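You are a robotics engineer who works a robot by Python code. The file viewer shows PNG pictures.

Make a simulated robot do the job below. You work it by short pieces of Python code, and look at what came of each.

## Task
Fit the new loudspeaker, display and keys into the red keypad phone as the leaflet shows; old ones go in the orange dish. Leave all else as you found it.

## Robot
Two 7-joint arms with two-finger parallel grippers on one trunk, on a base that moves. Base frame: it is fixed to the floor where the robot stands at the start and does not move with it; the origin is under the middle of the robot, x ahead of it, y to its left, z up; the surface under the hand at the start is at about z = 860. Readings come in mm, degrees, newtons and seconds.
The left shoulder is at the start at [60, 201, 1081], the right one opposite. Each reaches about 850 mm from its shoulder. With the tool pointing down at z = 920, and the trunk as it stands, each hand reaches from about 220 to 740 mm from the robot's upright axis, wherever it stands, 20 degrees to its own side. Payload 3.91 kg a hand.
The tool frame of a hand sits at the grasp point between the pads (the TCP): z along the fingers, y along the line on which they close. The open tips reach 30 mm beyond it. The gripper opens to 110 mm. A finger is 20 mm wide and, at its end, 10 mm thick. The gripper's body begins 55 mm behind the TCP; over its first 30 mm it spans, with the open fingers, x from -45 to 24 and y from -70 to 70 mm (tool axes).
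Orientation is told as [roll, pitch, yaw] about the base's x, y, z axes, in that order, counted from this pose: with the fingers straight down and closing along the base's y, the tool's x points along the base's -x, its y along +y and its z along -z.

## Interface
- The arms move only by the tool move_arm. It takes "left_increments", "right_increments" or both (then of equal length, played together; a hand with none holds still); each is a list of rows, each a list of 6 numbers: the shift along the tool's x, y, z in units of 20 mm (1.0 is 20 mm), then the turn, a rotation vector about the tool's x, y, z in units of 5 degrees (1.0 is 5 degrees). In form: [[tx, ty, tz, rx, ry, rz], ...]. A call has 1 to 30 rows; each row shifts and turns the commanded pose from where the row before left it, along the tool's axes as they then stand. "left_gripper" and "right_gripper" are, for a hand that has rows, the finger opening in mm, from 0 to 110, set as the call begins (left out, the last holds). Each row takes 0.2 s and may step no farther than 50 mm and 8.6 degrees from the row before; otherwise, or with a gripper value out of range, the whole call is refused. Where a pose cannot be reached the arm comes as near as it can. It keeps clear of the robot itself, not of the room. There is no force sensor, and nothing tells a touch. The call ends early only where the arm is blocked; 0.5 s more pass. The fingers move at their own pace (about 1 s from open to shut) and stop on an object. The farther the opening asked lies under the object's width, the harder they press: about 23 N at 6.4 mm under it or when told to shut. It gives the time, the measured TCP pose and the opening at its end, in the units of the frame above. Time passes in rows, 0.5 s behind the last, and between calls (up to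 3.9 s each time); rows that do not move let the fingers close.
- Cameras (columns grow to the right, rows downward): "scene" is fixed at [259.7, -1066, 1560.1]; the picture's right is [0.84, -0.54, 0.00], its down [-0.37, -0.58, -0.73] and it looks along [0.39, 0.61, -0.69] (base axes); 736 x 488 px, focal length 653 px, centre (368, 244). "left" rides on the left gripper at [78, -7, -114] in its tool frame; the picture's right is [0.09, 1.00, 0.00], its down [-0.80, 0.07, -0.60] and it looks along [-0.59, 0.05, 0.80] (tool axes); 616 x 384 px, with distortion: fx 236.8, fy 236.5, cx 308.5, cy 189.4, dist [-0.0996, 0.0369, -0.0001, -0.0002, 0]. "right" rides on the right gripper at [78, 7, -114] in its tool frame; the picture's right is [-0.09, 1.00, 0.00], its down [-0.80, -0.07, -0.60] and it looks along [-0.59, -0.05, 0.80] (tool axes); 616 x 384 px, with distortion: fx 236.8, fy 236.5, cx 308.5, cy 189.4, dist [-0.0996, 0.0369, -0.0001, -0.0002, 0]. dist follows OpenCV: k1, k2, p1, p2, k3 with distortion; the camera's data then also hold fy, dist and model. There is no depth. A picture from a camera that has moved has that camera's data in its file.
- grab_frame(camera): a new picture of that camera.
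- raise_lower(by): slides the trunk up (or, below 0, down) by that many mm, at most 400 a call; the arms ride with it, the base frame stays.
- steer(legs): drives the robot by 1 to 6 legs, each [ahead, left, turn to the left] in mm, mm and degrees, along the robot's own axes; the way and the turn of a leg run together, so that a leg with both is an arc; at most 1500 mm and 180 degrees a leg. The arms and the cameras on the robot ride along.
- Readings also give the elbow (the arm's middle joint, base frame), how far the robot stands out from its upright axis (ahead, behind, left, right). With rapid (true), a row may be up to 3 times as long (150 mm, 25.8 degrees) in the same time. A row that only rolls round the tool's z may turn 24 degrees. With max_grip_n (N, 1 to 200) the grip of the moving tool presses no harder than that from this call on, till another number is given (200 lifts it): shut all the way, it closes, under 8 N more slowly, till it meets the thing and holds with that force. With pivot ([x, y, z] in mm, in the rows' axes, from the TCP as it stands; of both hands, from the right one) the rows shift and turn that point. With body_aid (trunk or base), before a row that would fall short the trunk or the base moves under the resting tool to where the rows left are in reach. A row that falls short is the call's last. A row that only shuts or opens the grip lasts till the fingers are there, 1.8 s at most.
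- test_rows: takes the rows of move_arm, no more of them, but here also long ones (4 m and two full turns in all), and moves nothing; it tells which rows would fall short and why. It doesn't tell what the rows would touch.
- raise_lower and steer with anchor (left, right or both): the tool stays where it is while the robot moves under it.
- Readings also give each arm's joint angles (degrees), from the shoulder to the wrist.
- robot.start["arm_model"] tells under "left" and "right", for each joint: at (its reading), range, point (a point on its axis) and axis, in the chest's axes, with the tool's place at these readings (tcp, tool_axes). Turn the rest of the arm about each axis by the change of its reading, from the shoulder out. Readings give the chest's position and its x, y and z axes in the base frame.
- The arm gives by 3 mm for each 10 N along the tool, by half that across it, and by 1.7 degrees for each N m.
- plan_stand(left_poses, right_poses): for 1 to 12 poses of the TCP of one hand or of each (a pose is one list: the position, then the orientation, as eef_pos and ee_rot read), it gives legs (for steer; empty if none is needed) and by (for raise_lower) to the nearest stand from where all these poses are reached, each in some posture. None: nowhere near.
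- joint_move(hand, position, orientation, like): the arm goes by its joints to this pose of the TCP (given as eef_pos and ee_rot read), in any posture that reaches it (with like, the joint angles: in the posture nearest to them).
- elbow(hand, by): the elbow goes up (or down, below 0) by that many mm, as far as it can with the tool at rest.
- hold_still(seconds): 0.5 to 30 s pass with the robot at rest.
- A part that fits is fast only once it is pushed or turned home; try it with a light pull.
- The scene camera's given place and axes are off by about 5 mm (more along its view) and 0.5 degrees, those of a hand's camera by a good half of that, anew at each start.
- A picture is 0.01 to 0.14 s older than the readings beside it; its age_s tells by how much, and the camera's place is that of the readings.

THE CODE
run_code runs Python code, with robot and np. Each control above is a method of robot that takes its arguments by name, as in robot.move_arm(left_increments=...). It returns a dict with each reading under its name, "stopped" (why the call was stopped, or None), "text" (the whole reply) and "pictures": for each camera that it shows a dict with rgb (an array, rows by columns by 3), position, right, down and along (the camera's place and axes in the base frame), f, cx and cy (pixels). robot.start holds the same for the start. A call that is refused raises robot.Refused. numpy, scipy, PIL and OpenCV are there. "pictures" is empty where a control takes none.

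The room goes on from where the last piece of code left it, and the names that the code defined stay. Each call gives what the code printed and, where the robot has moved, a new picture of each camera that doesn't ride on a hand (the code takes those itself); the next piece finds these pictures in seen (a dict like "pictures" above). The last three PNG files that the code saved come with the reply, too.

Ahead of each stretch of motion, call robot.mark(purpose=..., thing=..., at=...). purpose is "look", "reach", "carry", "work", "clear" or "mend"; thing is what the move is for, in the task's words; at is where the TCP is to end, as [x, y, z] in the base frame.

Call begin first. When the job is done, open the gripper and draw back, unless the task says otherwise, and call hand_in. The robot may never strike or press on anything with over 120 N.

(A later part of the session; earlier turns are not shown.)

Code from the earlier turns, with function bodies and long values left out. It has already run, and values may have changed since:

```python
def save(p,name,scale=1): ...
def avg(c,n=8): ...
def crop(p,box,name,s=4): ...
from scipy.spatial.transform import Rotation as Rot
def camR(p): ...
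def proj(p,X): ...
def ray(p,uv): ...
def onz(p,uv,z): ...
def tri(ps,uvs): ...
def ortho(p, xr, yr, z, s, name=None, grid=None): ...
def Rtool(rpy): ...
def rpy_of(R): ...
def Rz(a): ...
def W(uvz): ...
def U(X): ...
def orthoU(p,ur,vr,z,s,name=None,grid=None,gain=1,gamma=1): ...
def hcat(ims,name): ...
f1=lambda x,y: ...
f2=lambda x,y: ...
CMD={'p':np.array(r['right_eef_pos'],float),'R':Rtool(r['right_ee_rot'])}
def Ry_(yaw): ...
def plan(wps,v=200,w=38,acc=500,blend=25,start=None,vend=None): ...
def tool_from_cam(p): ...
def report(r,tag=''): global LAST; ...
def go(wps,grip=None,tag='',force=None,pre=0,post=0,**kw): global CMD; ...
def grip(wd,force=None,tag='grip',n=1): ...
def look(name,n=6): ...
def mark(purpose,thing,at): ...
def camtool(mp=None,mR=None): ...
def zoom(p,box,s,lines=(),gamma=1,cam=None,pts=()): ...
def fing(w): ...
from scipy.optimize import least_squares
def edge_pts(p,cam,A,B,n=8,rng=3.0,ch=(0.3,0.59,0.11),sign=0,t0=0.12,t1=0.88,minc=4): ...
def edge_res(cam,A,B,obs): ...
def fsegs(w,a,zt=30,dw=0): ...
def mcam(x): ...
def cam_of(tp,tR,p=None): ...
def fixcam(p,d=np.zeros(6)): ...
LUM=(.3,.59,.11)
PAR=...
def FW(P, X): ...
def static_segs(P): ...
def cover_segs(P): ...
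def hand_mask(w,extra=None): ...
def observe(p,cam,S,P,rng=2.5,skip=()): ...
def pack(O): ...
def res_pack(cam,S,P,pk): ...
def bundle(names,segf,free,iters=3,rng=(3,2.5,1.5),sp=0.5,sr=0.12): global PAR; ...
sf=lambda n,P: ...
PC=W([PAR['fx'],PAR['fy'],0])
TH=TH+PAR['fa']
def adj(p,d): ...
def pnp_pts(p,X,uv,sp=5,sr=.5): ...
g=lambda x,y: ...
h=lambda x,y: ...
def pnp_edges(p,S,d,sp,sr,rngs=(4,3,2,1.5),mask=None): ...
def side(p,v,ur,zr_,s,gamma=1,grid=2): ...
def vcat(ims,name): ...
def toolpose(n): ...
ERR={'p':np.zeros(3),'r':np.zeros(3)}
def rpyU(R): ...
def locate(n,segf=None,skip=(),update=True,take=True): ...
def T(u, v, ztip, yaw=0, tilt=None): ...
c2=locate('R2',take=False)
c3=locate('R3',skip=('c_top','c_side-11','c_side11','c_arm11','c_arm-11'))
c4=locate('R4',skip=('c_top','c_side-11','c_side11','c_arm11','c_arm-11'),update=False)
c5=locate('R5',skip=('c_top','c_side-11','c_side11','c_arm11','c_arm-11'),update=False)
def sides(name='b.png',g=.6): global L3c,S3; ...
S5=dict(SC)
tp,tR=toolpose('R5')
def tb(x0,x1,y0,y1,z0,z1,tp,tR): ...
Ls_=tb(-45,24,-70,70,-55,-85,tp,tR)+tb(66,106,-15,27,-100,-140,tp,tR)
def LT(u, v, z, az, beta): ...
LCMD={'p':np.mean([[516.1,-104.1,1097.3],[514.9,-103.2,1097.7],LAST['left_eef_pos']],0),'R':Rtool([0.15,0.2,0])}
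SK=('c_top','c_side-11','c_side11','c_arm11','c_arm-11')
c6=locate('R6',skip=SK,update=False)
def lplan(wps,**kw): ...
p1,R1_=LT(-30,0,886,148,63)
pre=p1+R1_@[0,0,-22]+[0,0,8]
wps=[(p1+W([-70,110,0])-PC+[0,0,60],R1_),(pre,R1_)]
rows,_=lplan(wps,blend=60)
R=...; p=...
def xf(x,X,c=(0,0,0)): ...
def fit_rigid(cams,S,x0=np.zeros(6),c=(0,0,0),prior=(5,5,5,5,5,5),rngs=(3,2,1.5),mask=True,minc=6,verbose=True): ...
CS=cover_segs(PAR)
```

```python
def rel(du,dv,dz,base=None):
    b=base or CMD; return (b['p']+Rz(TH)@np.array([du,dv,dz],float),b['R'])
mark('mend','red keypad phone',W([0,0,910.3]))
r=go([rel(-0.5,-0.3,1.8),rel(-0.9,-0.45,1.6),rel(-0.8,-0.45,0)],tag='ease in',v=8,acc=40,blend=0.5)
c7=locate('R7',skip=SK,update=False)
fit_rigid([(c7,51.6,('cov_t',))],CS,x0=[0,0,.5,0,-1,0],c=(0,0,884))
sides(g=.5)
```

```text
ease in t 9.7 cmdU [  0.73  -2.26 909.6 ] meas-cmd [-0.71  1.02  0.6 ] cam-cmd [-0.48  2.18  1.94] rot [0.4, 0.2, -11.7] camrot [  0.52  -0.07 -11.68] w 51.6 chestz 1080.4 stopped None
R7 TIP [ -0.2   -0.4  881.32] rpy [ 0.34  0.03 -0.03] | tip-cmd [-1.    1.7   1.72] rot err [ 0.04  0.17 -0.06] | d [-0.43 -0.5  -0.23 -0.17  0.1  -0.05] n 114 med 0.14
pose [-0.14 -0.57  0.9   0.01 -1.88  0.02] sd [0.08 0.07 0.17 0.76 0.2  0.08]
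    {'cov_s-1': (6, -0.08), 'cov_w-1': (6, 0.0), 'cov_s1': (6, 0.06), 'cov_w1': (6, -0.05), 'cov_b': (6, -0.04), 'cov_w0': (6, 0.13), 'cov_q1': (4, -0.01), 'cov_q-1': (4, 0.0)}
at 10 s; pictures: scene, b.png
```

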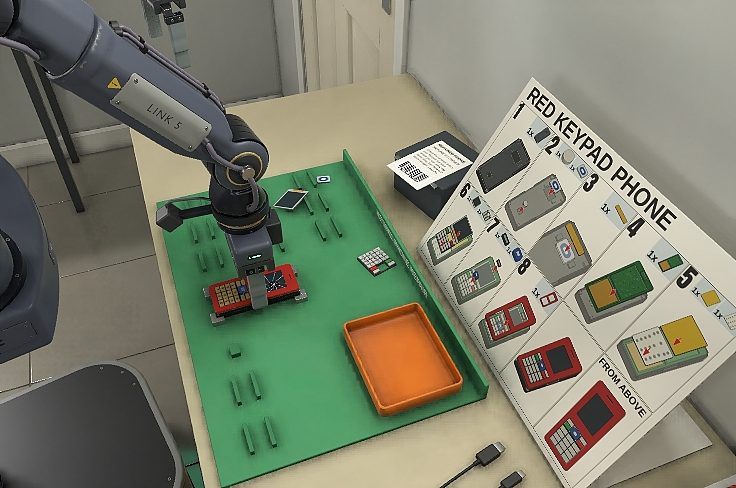

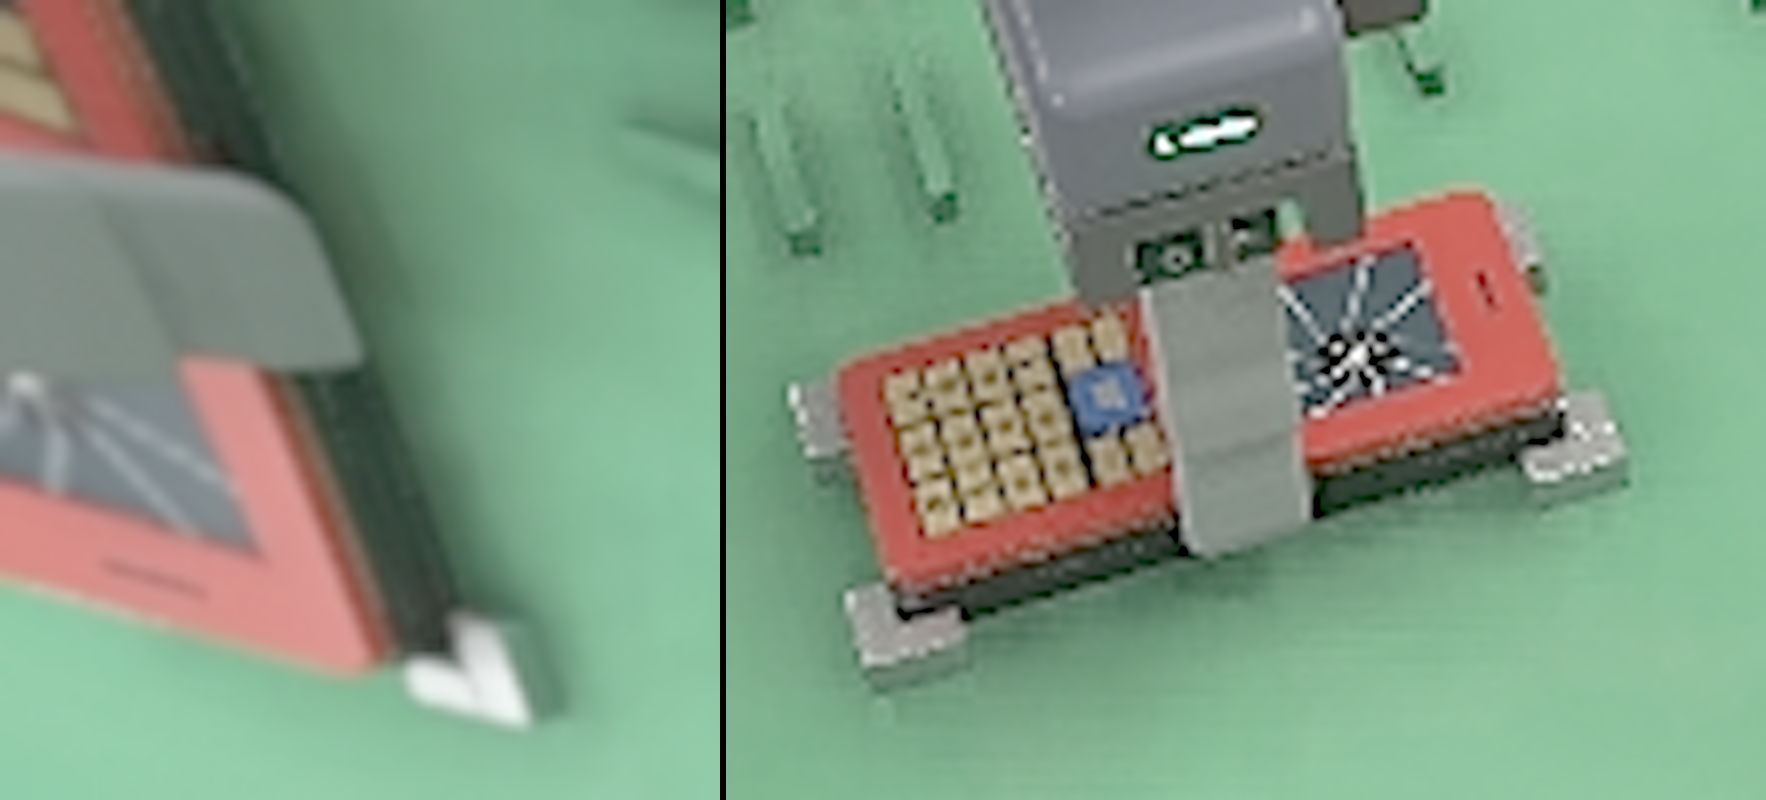

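```python
def go2(rw=None,lw=None,rgrip=None,lgrip=None,tag='',force=None,rpre=0,lpre=0,post=0,rkw={},lkw={}):
    global CMD,LCMD
    a={};rr=lr=None
    if rw is not None:
        rr,re=plan(rw,**rkw) if len(rw) else ([],CMD); rr=[[0]*6]*rpre+rr
    if lw is not None:
        lr,le=plan(lw,start=LCMD,**lkw) if len(lw) else ([],LCMD); lr=[[0]*6]*lpre+lr
    n=max(len(rr or []),len(lr or []),1)+post; assert n<=30,n
    if rr is not None: a['right_increments']=rr+[[0]*6]*(n-len(rr))
    if lr is not None: a['left_increments']=lr+[[0]*6]*(n-len(lr))
    if rgrip is not None:a['right_gripper']=float(rgrip)
    if lgrip is not None:a['left_gripper']=float(lgrip)
    if force is not None:a['max_grip_n']=force
    r=robot.move_arm(**a)
    if rr is not None: CMD=re
    if lr is not None: LCMD=le
    report(r,tag)
    print('   left cmdU',U(LCMD['p']).round(1),'meas-cmd',(U(r['left_eef_pos'])-U(LCMD['p'])).round(1),'rot',r['left_ee_rot'],rpy_of(LCMD['R']).round(1),'w',r['left_gripper_width'])
    return r
mark('reach','red keypad phone (hold it down through the key window)',p1)
ERR['p']=np.array([-1.6,1.55,0.8])
r=go2(rw=[T(0,-0.1,880.7)],rgrip=58,rpre=4,rkw=dict(v=5,acc=20),lw=wps,lgrip=0,lkw=dict(blend=60),tag='left in')
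print(r['text'])
c8=locate('R8',skip=SK+('l1','c_end','c_in'),update=False)
Lv=avg('left',6)
save(c8,'a.png',2);save(Lv,'b.png',2)
```

```text
left in t 14.1 cmdU [  1.53  -1.81 909.9 ] meas-cmd [-1.52 -0.35  0.7 ] cam-cmd [-0.73  1.97  1.74] rot [0.1, 0.1, -11.7] camrot [  0.3   -0.05 -11.65] w 57.6 chestz 1083.0 stopped None
   left cmdU [-65.4  22.1 926.5] meas-cmd [-2.1  1.3 -0.6] rot [-0.4, -63.2, -43.4] [  0.  -63.  -43.7] w 0.0
time_s: 14.1
left_eef_pos: [403.6, -427.2, 925.9]
left_ee_rot: [-0.4, -63.2, -43.4]
left_gripper_width: 0.0
left_joint angles: [-58.9, 68.6, 8.9, 105.0, -142.9, 49.6, 147.7]
left_elbow: [294.0, -144.2, 1288.6]
right_eef_pos: [464.5, -466.0, 910.6]
right_ee_rot: [0.1, 0.1, -11.7]
right_gripper_width: 57.6
right_joint angles: [8.7, 24.9, -11.2, 113.1, -23.3, 38.1, 11.0]
right_elbow: [270.0, -463.1, 1359.5]
left joints allow a turn about the tool's z of: [110.0, -20.0]
right joints allow a turn about the tool's z of: [220.0, -210.0]
trunk travel left (down, up): [-525.0, 65.0]
robot x, y, heading: [71.2, -133.5, -0.1]
stands out: [443.0, 287.0, 296.0, 394.0]
chest position: [70.8, -137.4, 1083.0]
chest axes: [[1.0, 0.0002, -0.0015], [-0.0002, 1.0, 0.0015], [0.0015, -0.0015, 1.0]]
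R8 TIP [  0.57  -0.42 880.93] rpy [ 0.18  0.02 -0.05] | tip-cmd [-1.03  1.23  1.03] rot err [-0.12  0.16 -0.09] | d [-0.23 -0.68 -0.71 -0.12  0.07 -0.12] n 71 med 0.1
at 14 s; pictures: scene, a.png, b.png
```

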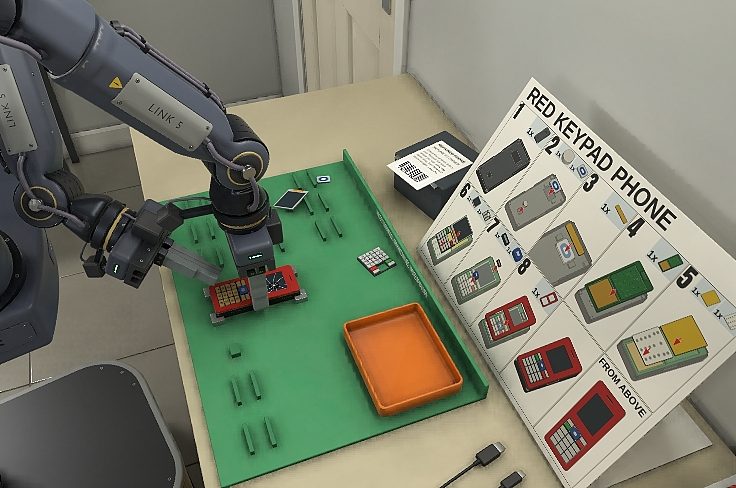

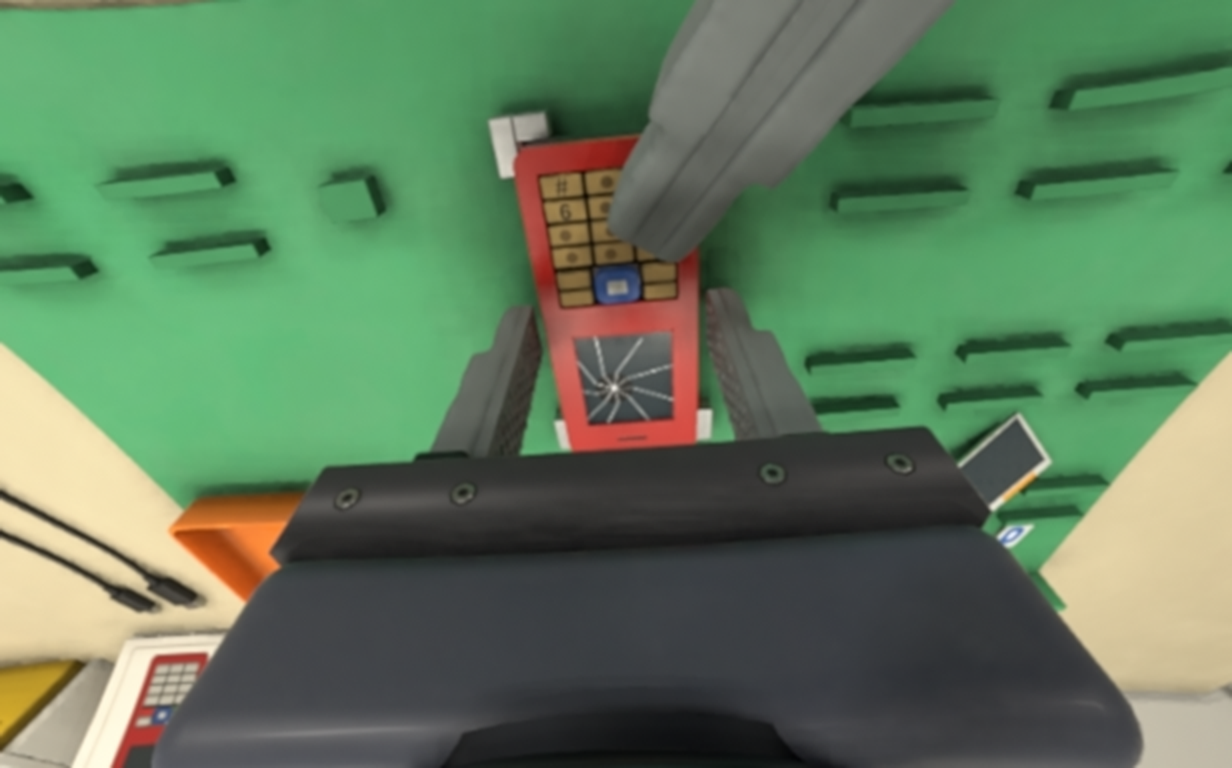

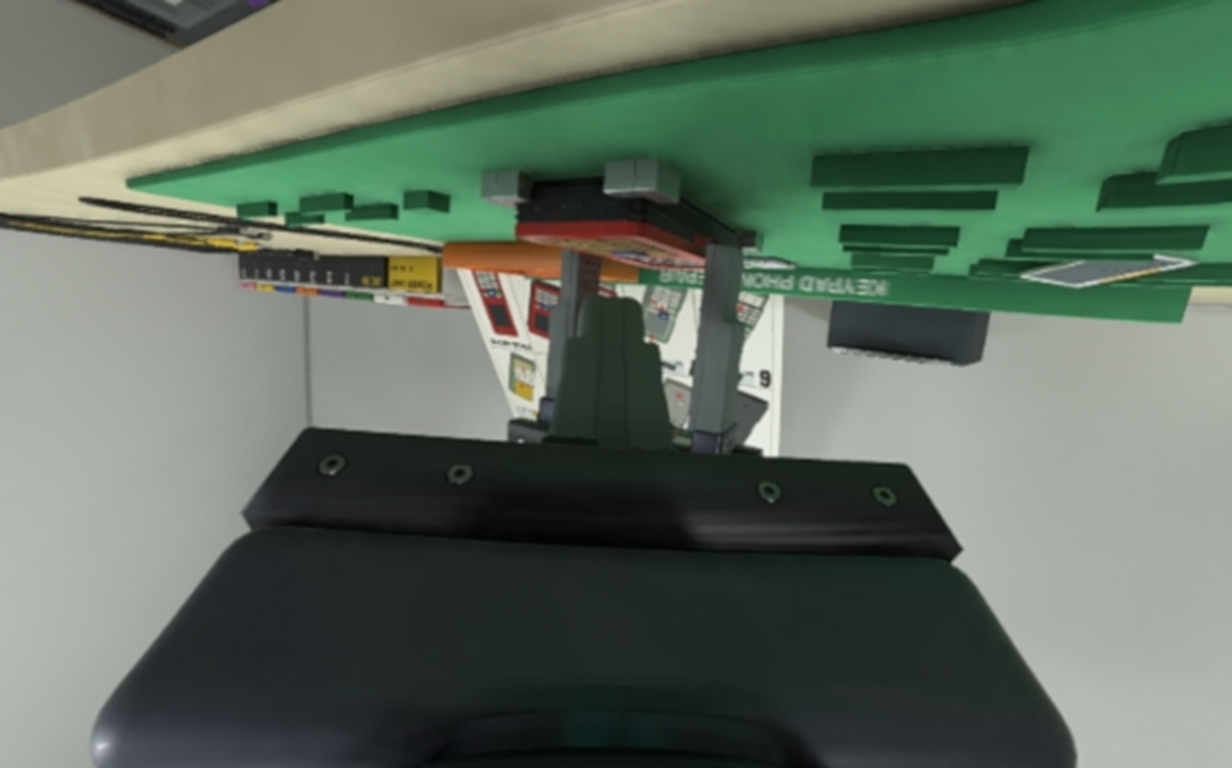

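```python
P=PAR
def lsegs(P,zm):
    S={};zr=P['zr'];zc=P['zc']
    S['r1b']=([P['l1a'],P['lv0']+3,zm],[P['l1a'],P['lv0']+38,zm],LUM,8)
    S['r1t']=([P['l1a'],P['lv0']+3,zr],[P['l1a'],P['lv0']+38,zr],LUM,8)
    S['r2t']=([P['l1b'],P['lv0']+3,zr],[P['l1b'],P['lv0']+38,zr],LUM,8)
    return S
Lg=dict(Lv); Lg=adj(Lv,np.r_[-(Rtool(r['left_ee_rot'])@np.array([-3.8,0.2,0.5])),0,0,0])
def boxl(u0,u1,v0,v1,z0,z1):
    c=W([[x,y,z] for x in(u0,u1) for y in(v0,v1) for z in(z0,z1)])
    return [c[[i,j]] for i in range(8) for j in range(i+1,8) if bin(i^j).count('1')==1]
MODEL=boxl(-66.6,-49.4,16.4,33.4,866,P['zc'])+boxl(-66.6,-49.4,-33.4,-16.4,866,P['zc'])+boxl(P['l1a'],P['l1a']+5,P['lv0'],P['lv0']+42,866,P['zr'])+boxl(P['bu'],P['bu']+13,P['bv']-13,P['bv'],866,P['zr'])+boxl(-59,59,-26,26,880.7,885.5)
zoom(Lg,(190,60,390,160),9,gamma=.6).save('a.png')
zoom(Lg,(100,50,616,160),3,MODEL,gamma=.6).save('b.png')
zoom(Lg,(390,55,616,155),8,gamma=.6).save('c.png')
```

```text
at 14 s; pictures: a.png, b.png, c.png
```

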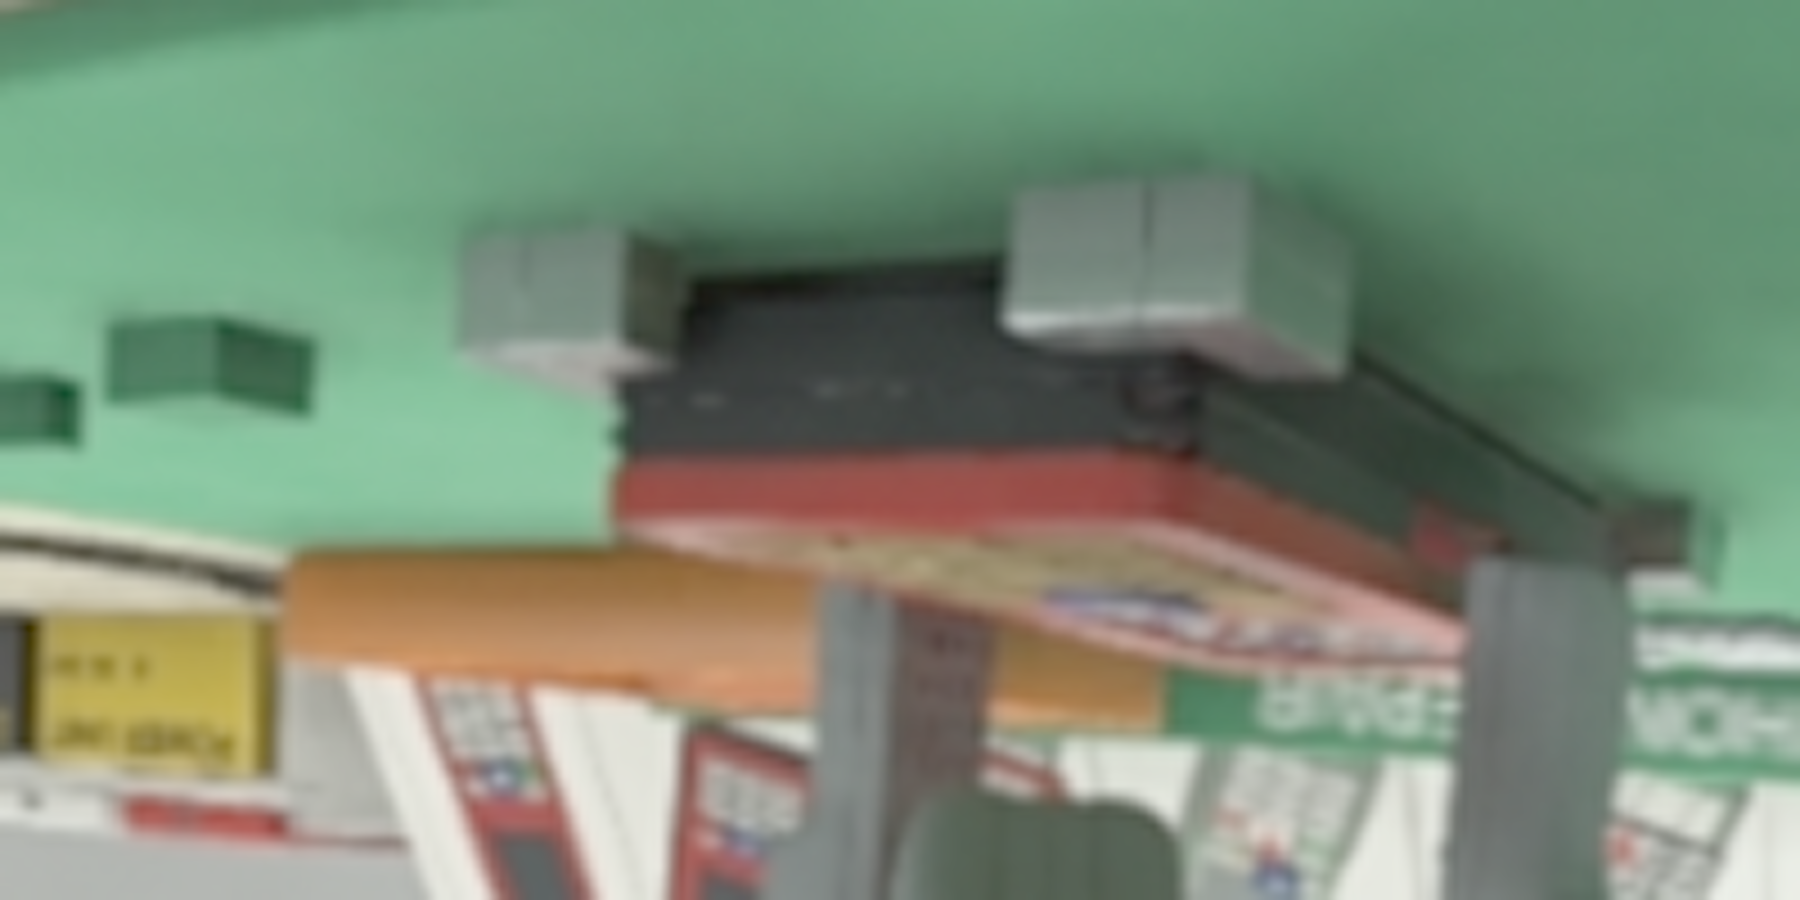

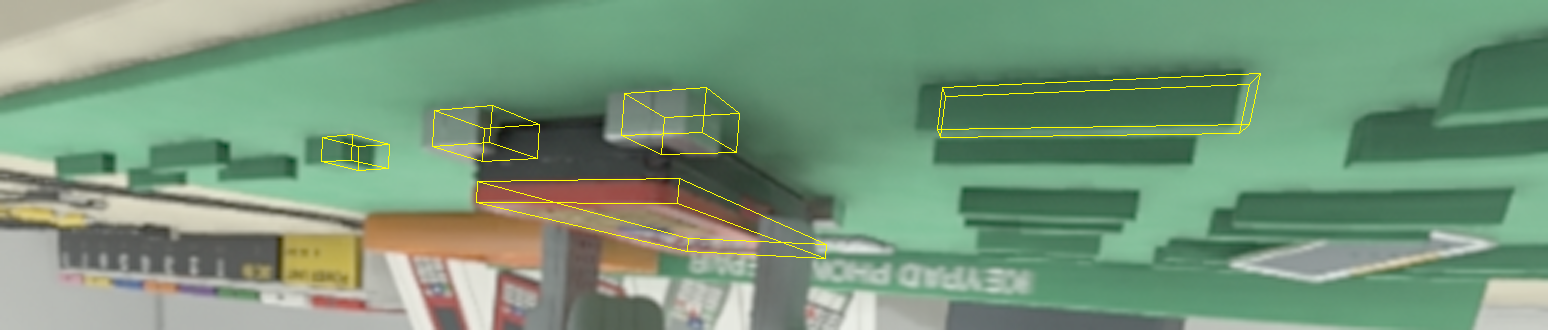

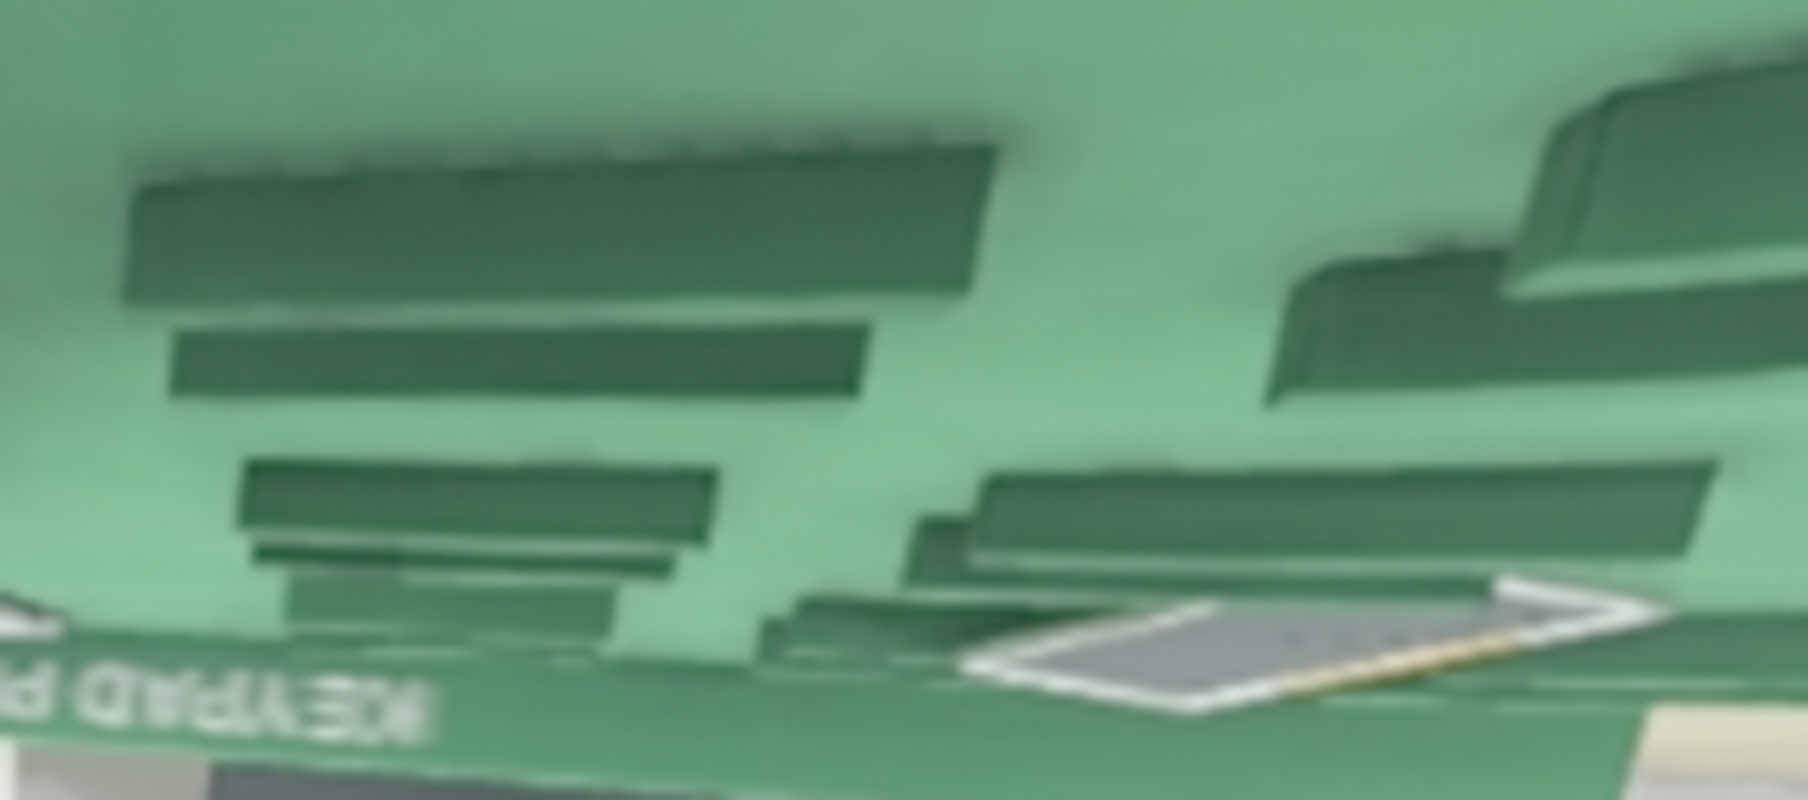

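```python
fa=lambda x,y:(190+x/9,60+y/9); fc=lambda x,y:(390+x/8,55+y/8)
def ptsL(q):
    zm,rl=q
    hu,hv,ue,ve,zc,zr=[P[k] for k in('hu','hv','ue','ve','zc','zr')]
    return [([-hu,hv,zm],fa(1252,176)),([-hu,hv,zc],fa(1243,307)),([-hu,ve,zm],fa(1014,186)),([-hu,ve,zc],fa(1003,318)),([-ue,hv,zc],fa(1342,375)),
    ([-hu,-ve,zm],fa(627,228)),([-hu,-ve,zc],fa(622,343)),([-hu,-hv,zm],fa(462,240)),([-hu,-hv,zc],fa(460,348)),
    ([P['bu'],P['bv'],zm],fa(218,318)),([P['bu'],P['bv'],zr],fa(216,394)),
    ([P['l1a'],P['lv0'],zm],fc(135,186)),([P['l1a'],P['lv0'],zr],fc(122,303)),([P['l1a'],P['lv0']+rl,zm],fc(998,145)),([P['l1a'],P['lv0']+rl,zr],fc(969,293)),
    ([P['l1b'],P['lv0'],zr],fc(169,398)),([P['l1b'],P['lv0']+rl,zr],fc(860,398)),
    ([P['l2a'],P['lv0'],zm],fc(245,459)),([P['l2a'],P['lv0'],zr],fc(236,528)),([P['l2a'],P['lv0']+rl,zm],fc(720,468)),([P['l2a'],P['lv0']+rl,zr],fc(707,547)),
    ([P['l2a'],P['lv1'],zr],fc(968,548)),([P['l2a'],P['lv1']+rl,zr],fc(1686,556)),([P['l2a'],P['lv1']+rl,zm],fc(1719,460))]
def rs(x):
    L=ptsL(x[6:]); return np.r_[(proj(adj(Lg,x[:6]),W([a for a,b in L]))-np.array([b for a,b in L])).ravel()/.3,x[:3]/4,x[3:6]/.6]
s=least_squares(rs,np.r_[np.zeros(6),866,42],loss='soft_l1');print(s.x.round(2),np.abs(rs(s.x)[:-6]*.3).max().round(2),np.sqrt(np.mean((rs(s.x)[:-6]*.3)**2)))
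LS=adj(Lg,s.x[:6]);ZM=s.x[6];RL=s.x[7]
def onplane(cam,uv,axis,val):
    o=U(cam['position']);d=ray(cam,uv)@Rz(TH); t=(val-o[axis])/d[:,axis]; return (o+d*t[:,None]).squeeze()
print('rear face',onplane(LS,[fa(900,457),fa(900,531),fa(900,268),fa(900,290),fa(900,388)],0,-59).round(2))
print('left face',onplane(LS,[fa(1300,492),fa(1300,572),fa(1417,497),fa(1412,540),fa(1505,535)],1,26).round(2))
print('tip',onplane(LS,[fa(1468,558)],1,28.4+.7).round(2), U(LS['position']))
side(LS,26,(-70,70),(860,895),12,.6).save('a.png')
# left camera mount: compare with the left readings
Rl=Rtool(r['left_ee_rot']); print('left cam in tool',Rl.T@(LS['position']-np.array(r['left_eef_pos'])))
```

```text
[  1.     3.15   0.18   0.14   0.03   0.04 865.58  43.54] 1.09 0.3566649635105419
rear face [[-59.     3.65 881.13]
 [-59.     4.09 886.33]
 [-59.     2.5  867.9 ]
 [-59.     2.64 869.43]
 [-59.     3.23 876.29]]
left face [[-39.21  26.   880.34]
 [-37.91  26.   886.03]
 [-15.3   26.   876.7 ]
 [-15.51  26.   880.29]
 [  8.22  26.   876.23]]
tip [ -9.97  29.1  880.92] [-188.09457323   92.83040792  905.31252377]
left cam in tool [  81.06889      -5.13616502 -114.79516027]
at 14 s; pictures: a.png
```

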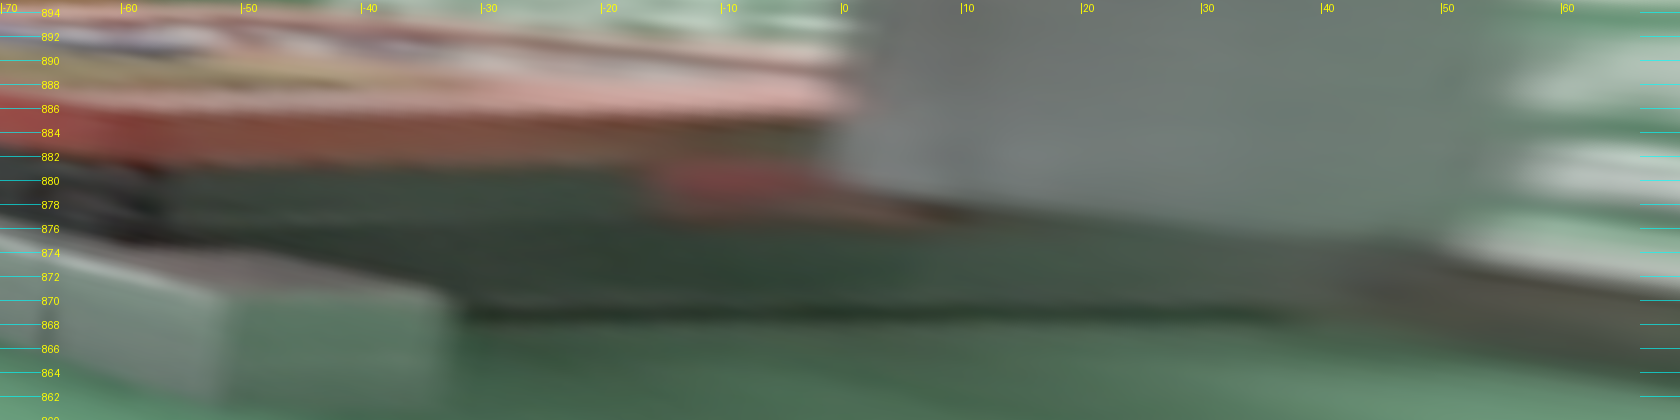

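```python
LOFF=np.array([-1.6,1.2,-0.4])
pa,_=LT(*(np.array([-29,0,890])-LOFF),148,63); pb,_=LT(*(np.array([-29,0,882.8])-LOFF),148,63)
mark('work','red keypad phone (hold it down)',pb)
r=go2(lw=[(pa,R1_),(pb,R1_)],lkw=dict(v=40,acc=120,vend=30,blend=5),tag='left press')
Lv9=avg('left',6)
mark('work','red front cover',W([0,0,916]))
r=go2(rw=[],rgrip=0,force=20,post=5,tag='close')
SKL=SK+('l1','c_end1','c_in1','c_side1','c_arm1')
c9=locate('R9',skip=SKL,update=False)
r=go2(rw=[rel(0,0,5.5)],rkw=dict(v=10,acc=50),tag='pull')
c10=locate('R10',skip=SKL,update=False)
Lv10=avg('left',6)
hcat([zoom(c9,(230,30,400,235),5),zoom(c10,(230,30,400,235),5)],'a.png')
vcat([zoom(p,(190,70,410,175),7,gamma=.6).rotate(180) for p in (Lv9,Lv10)],'b.png')
```

```text
left press t 16.0 cmdU [  1.53  -1.81 909.9 ] meas-cmd [-1.64 -0.27  0.8 ] cam-cmd [-0.82  2.05  1.86] rot [0.1, 0.1, -11.7] camrot [  0.3   -0.07 -11.65] w 57.6 chestz 1083.1 stopped None
   left cmdU [-46.2  10.6 905.7] meas-cmd [-0.8 -0.5  3.4] rot [-0.3, -63.5, -43.3] [  0.  -63.  -43.7] w 0.0
close t 18.0 cmdU [  1.53  -1.81 909.9 ] meas-cmd [-1.6  -0.47  0.7 ] cam-cmd [-1.92  1.75  0.56] rot [0.2, 0.1, -11.7] camrot [  0.37   0.08 -11.63] w 51.4 chestz 1083.0 stopped None
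   left cmdU [-46.2  10.6 905.7] meas-cmd [-0.7 -0.5  3.3] rot [-0.3, -63.5, -43.3] [  0.  -63.  -43.7] w 0.0
R9 TIP [  0.47  -0.46 880.93] rpy [ 0.26  0.1  -0.03] | tip-cmd [-1.13  1.19  1.03] rot err [-0.04  0.24 -0.06] | d [ 0.92 -0.54  0.47 -0.11  0.03 -0.11] n 78 med 0.13
pull t 19.3 cmdU [  1.53  -1.81 915.4 ] meas-cmd [0.12 0.09 0.1 ] cam-cmd [-1.47  0.99  0.24] rot [0.2, 0.1, -11.6] camrot [  0.3    0.02 -11.61] w 51.4 chestz 1083.0 stopped None
   left cmdU [-46.2  10.6 905.7] meas-cmd [-0.8 -0.5  3.3] rot [-0.3, -63.5, -43.3] [  0.  -63.  -43.7] w 0.0
R10 TIP [  0.32  -0.14 886.15] rpy [ 0.24 -0.01 -0.02] | tip-cmd [-1.28  1.51  0.75] rot err [-0.06  0.13 -0.05] | d [ 0.25  0.55  0.51 -0.06 -0.03 -0.11] n 80 med 0.13
at 19 s; pictures: scene, a.png, b.png
```

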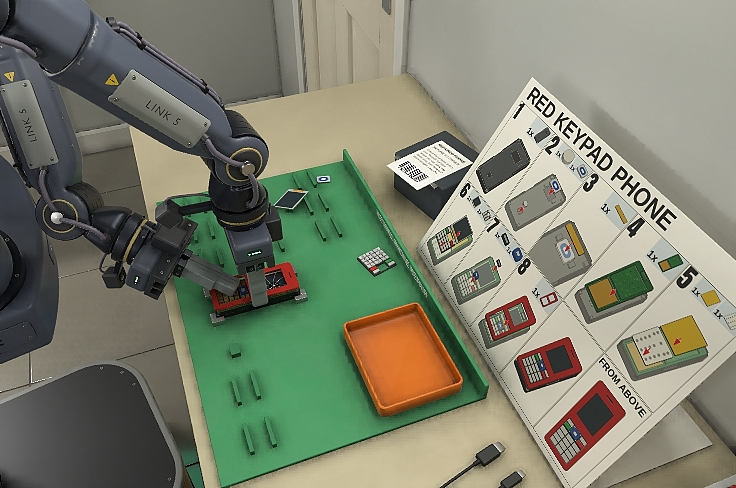

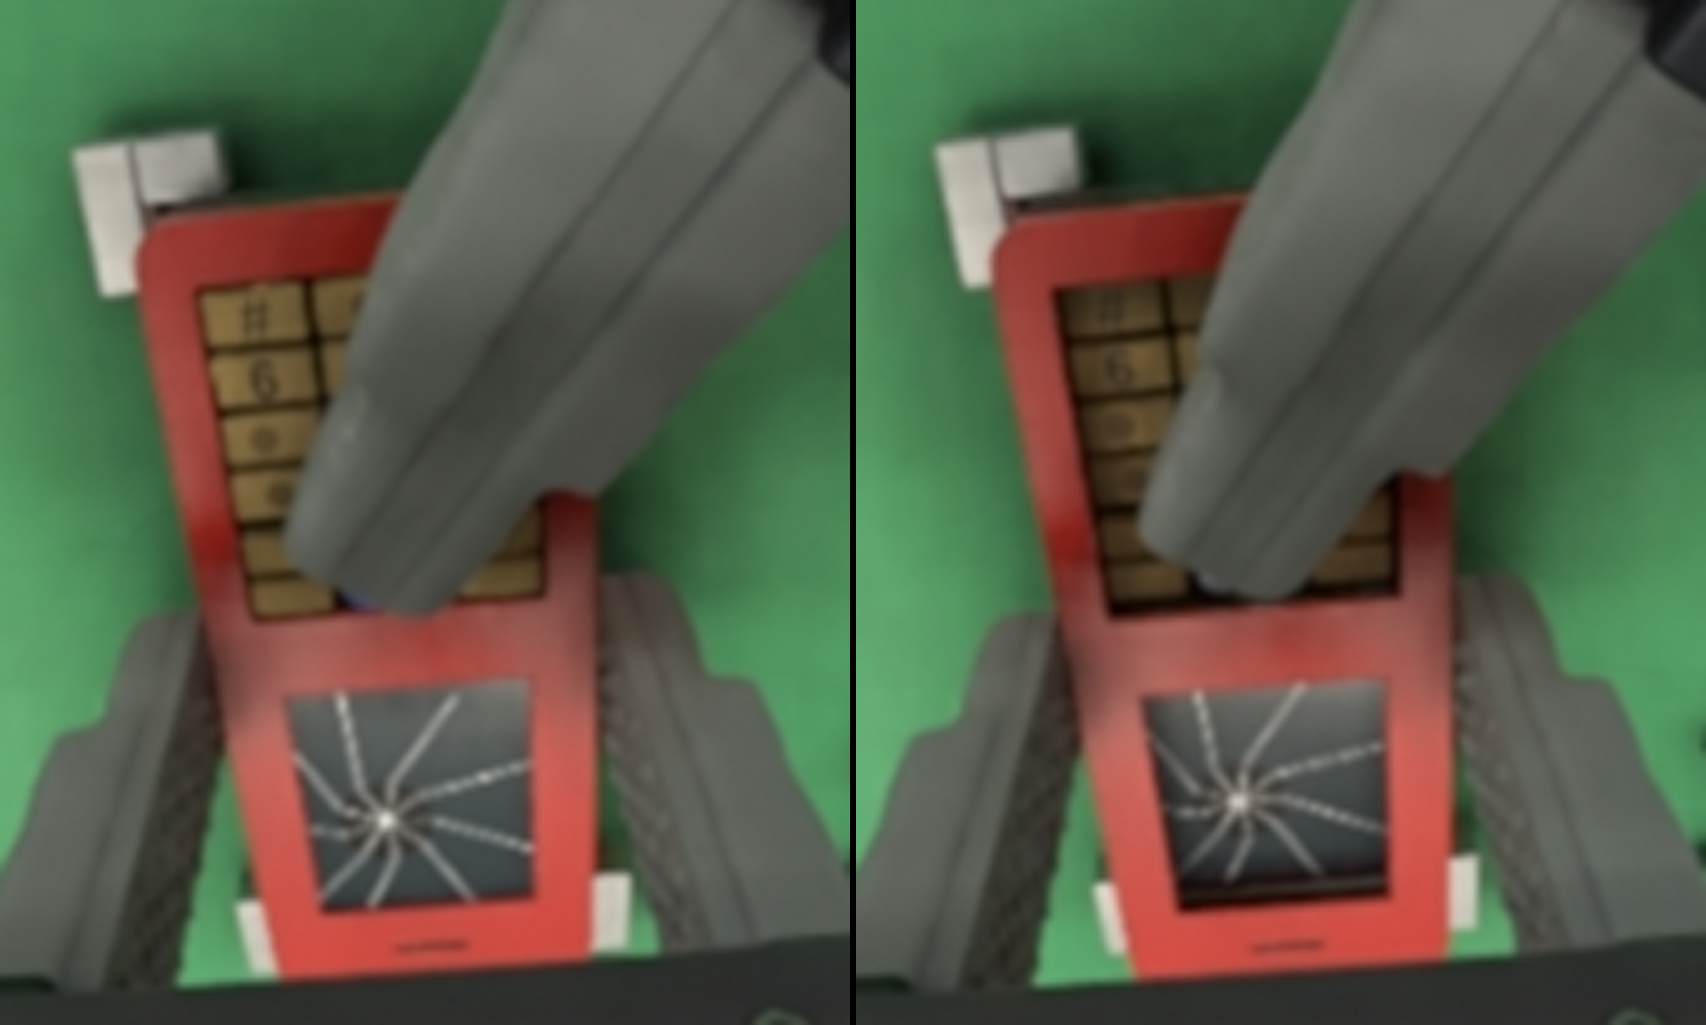

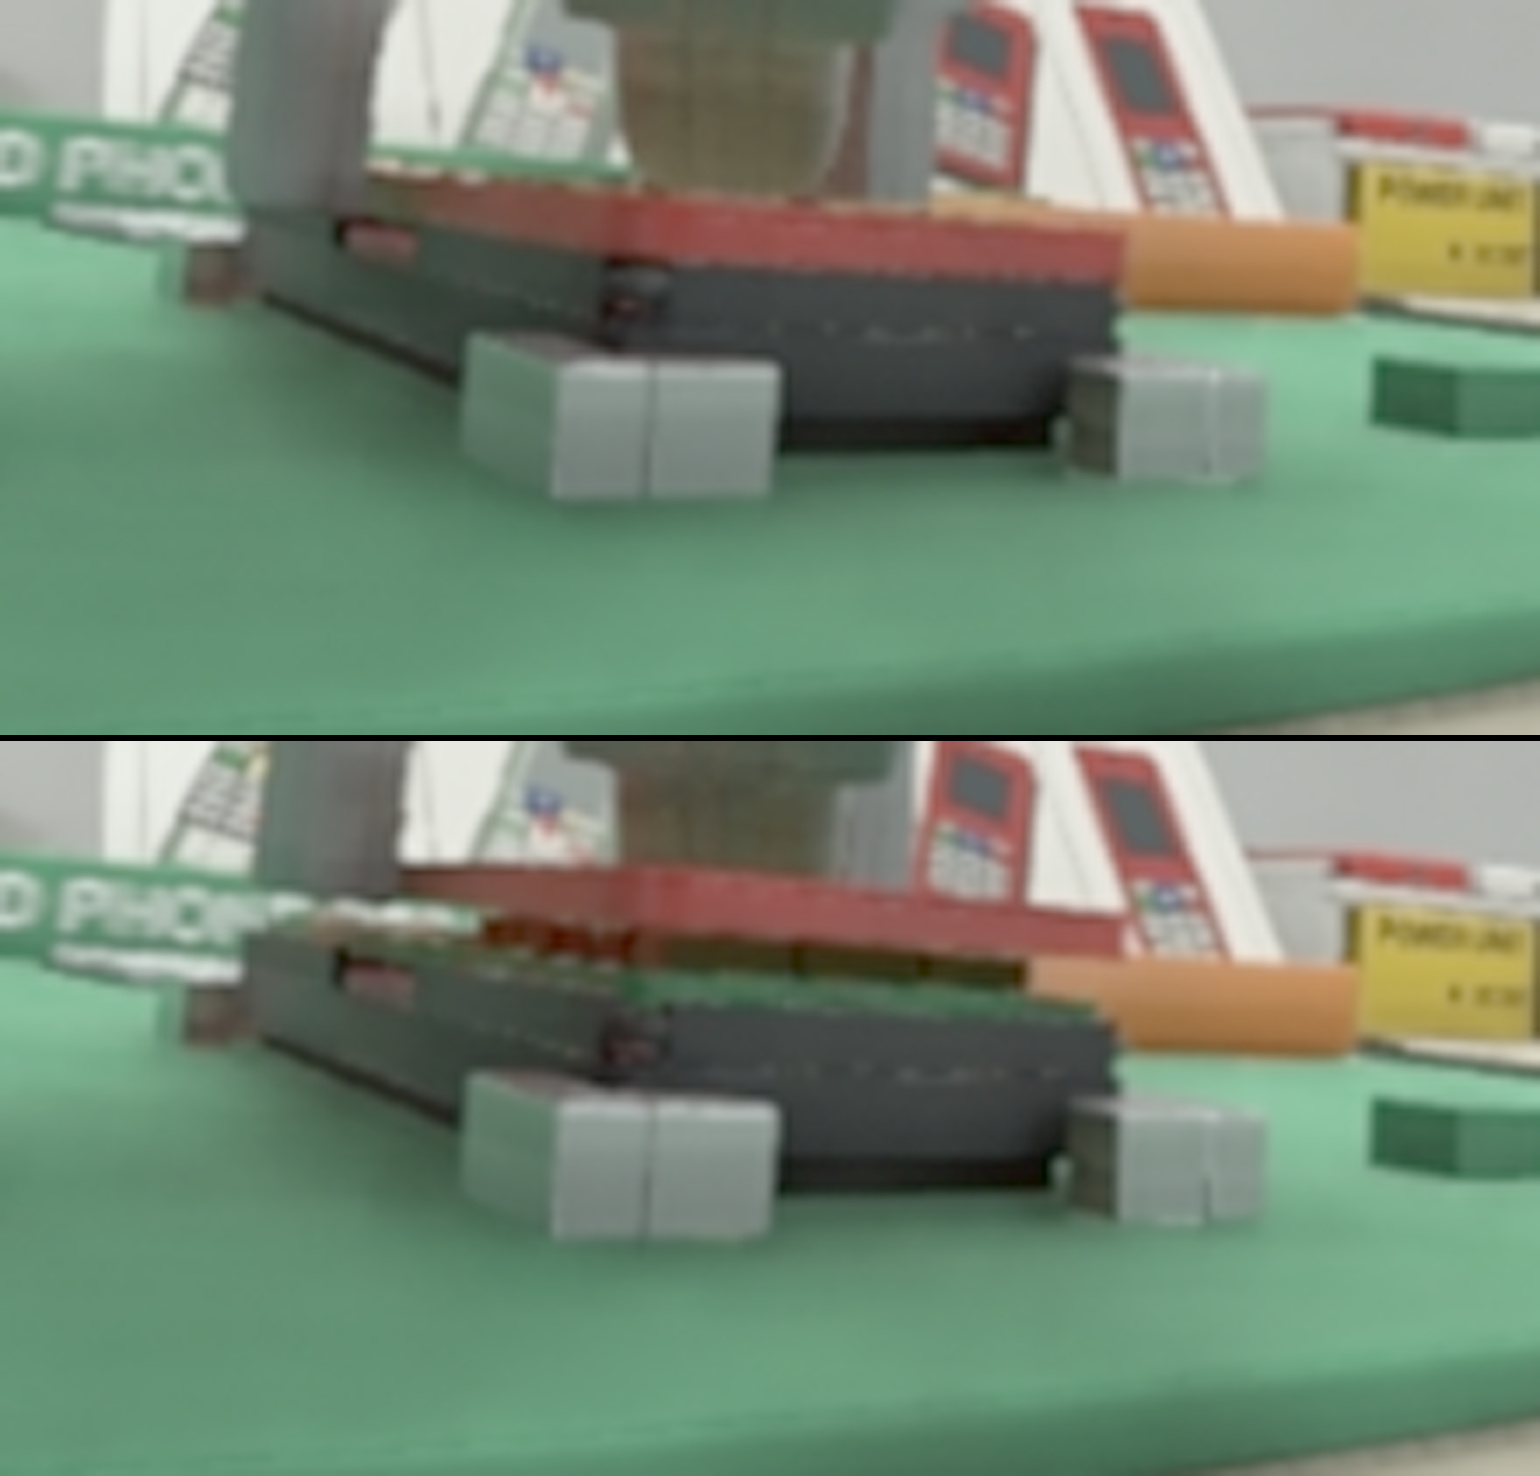

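```python
covA,_=fit_rigid([(c9,51.4,('cov_t','cov_s1','cov_b'))],CS,c=(0,0,884))
pw1,_=LT(*(np.array([-32,2,893])-LOFF),148,63); pw2,_=LT(*(np.array([-74,28,903])-LOFF),148,63)
mark('clear','red keypad phone',pw2)
r=go2(lw=[(pw1,R1_),(pw2,R1_)],lkw=dict(v=80,acc=200,blend=6),tag='left out')
ERR['p']=np.array([-1.5,1.3,0.9]); ERR['r']=np.array([-0.1,0.15,-0.05])
COV=(24,-79)
mark('carry','red front cover',W([COV[0],COV[1],895.7]))
r=go([T(0.4,-0.3,899),T(COV[0],COV[1],899),T(COV[0],COV[1],865.6)],tag='cover down',v=120,acc=300,vend=80,blend=12)
c11=locate('R11',skip=('c_top','l1','c_end1','c_in1','c_side1','c_arm1','l2','l3'),update=False)
save(c11,'a.png',2)
Lv11=avg('left',6);zoom(Lv11,(130,60,430,175),6,gamma=.6).rotate(180).save('b.png')
```

```text
pose [ 0.16 -0.47  0.02 -0.06  0.23 -0.17] sd [0.33 0.13 0.57 0.72 0.38 0.16]
    {'cov_s-1': (6, -0.05), 'cov_w-1': (6, 0.0), 'cov_w1': (6, -0.01), 'cov_w0': (6, 0.0), 'cov_q1': (4, -0.06), 'cov_q-1': (4, 0.02)}
left out t 20.8 cmdU [  1.53  -1.81 915.4 ] meas-cmd [ 0.5  -0.24  0.3 ] cam-cmd [-1.05  0.69  0.4 ] rot [0.2, 0.1, -11.7] camrot [  0.32   0.05 -11.62] w 51.4 chestz 1082.5 stopped None
   left cmdU [-91.2  38.6 925.9] meas-cmd [ 2.  -1.5  0.5] rot [-0.3, -63.2, -43.4] [  0.  -63.  -43.7] w 0.0
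cover down t 23.0 cmdU [ 25.42 -80.35 894.7 ] meas-cmd [-1.09  1.23  1.2 ] cam-cmd [0.26 0.98 0.99] rot [-0.1, -0.2, -11.7] camrot [ -0.06  -0.14 -11.65] w 51.4 chestz 1082.6 stopped None
R11 TIP [ 25.07 -78.63 866.31] rpy [-0.12 -0.13  0.25] | tip-cmd [-0.43  1.67  1.61] rot err [-0.22  0.02  0.2 ] | d [-0.68  0.81  0.62 -0.07  0.01  0.2 ] n 24 med 0.11
at 23 s; pictures: scene, a.png, b.png
```

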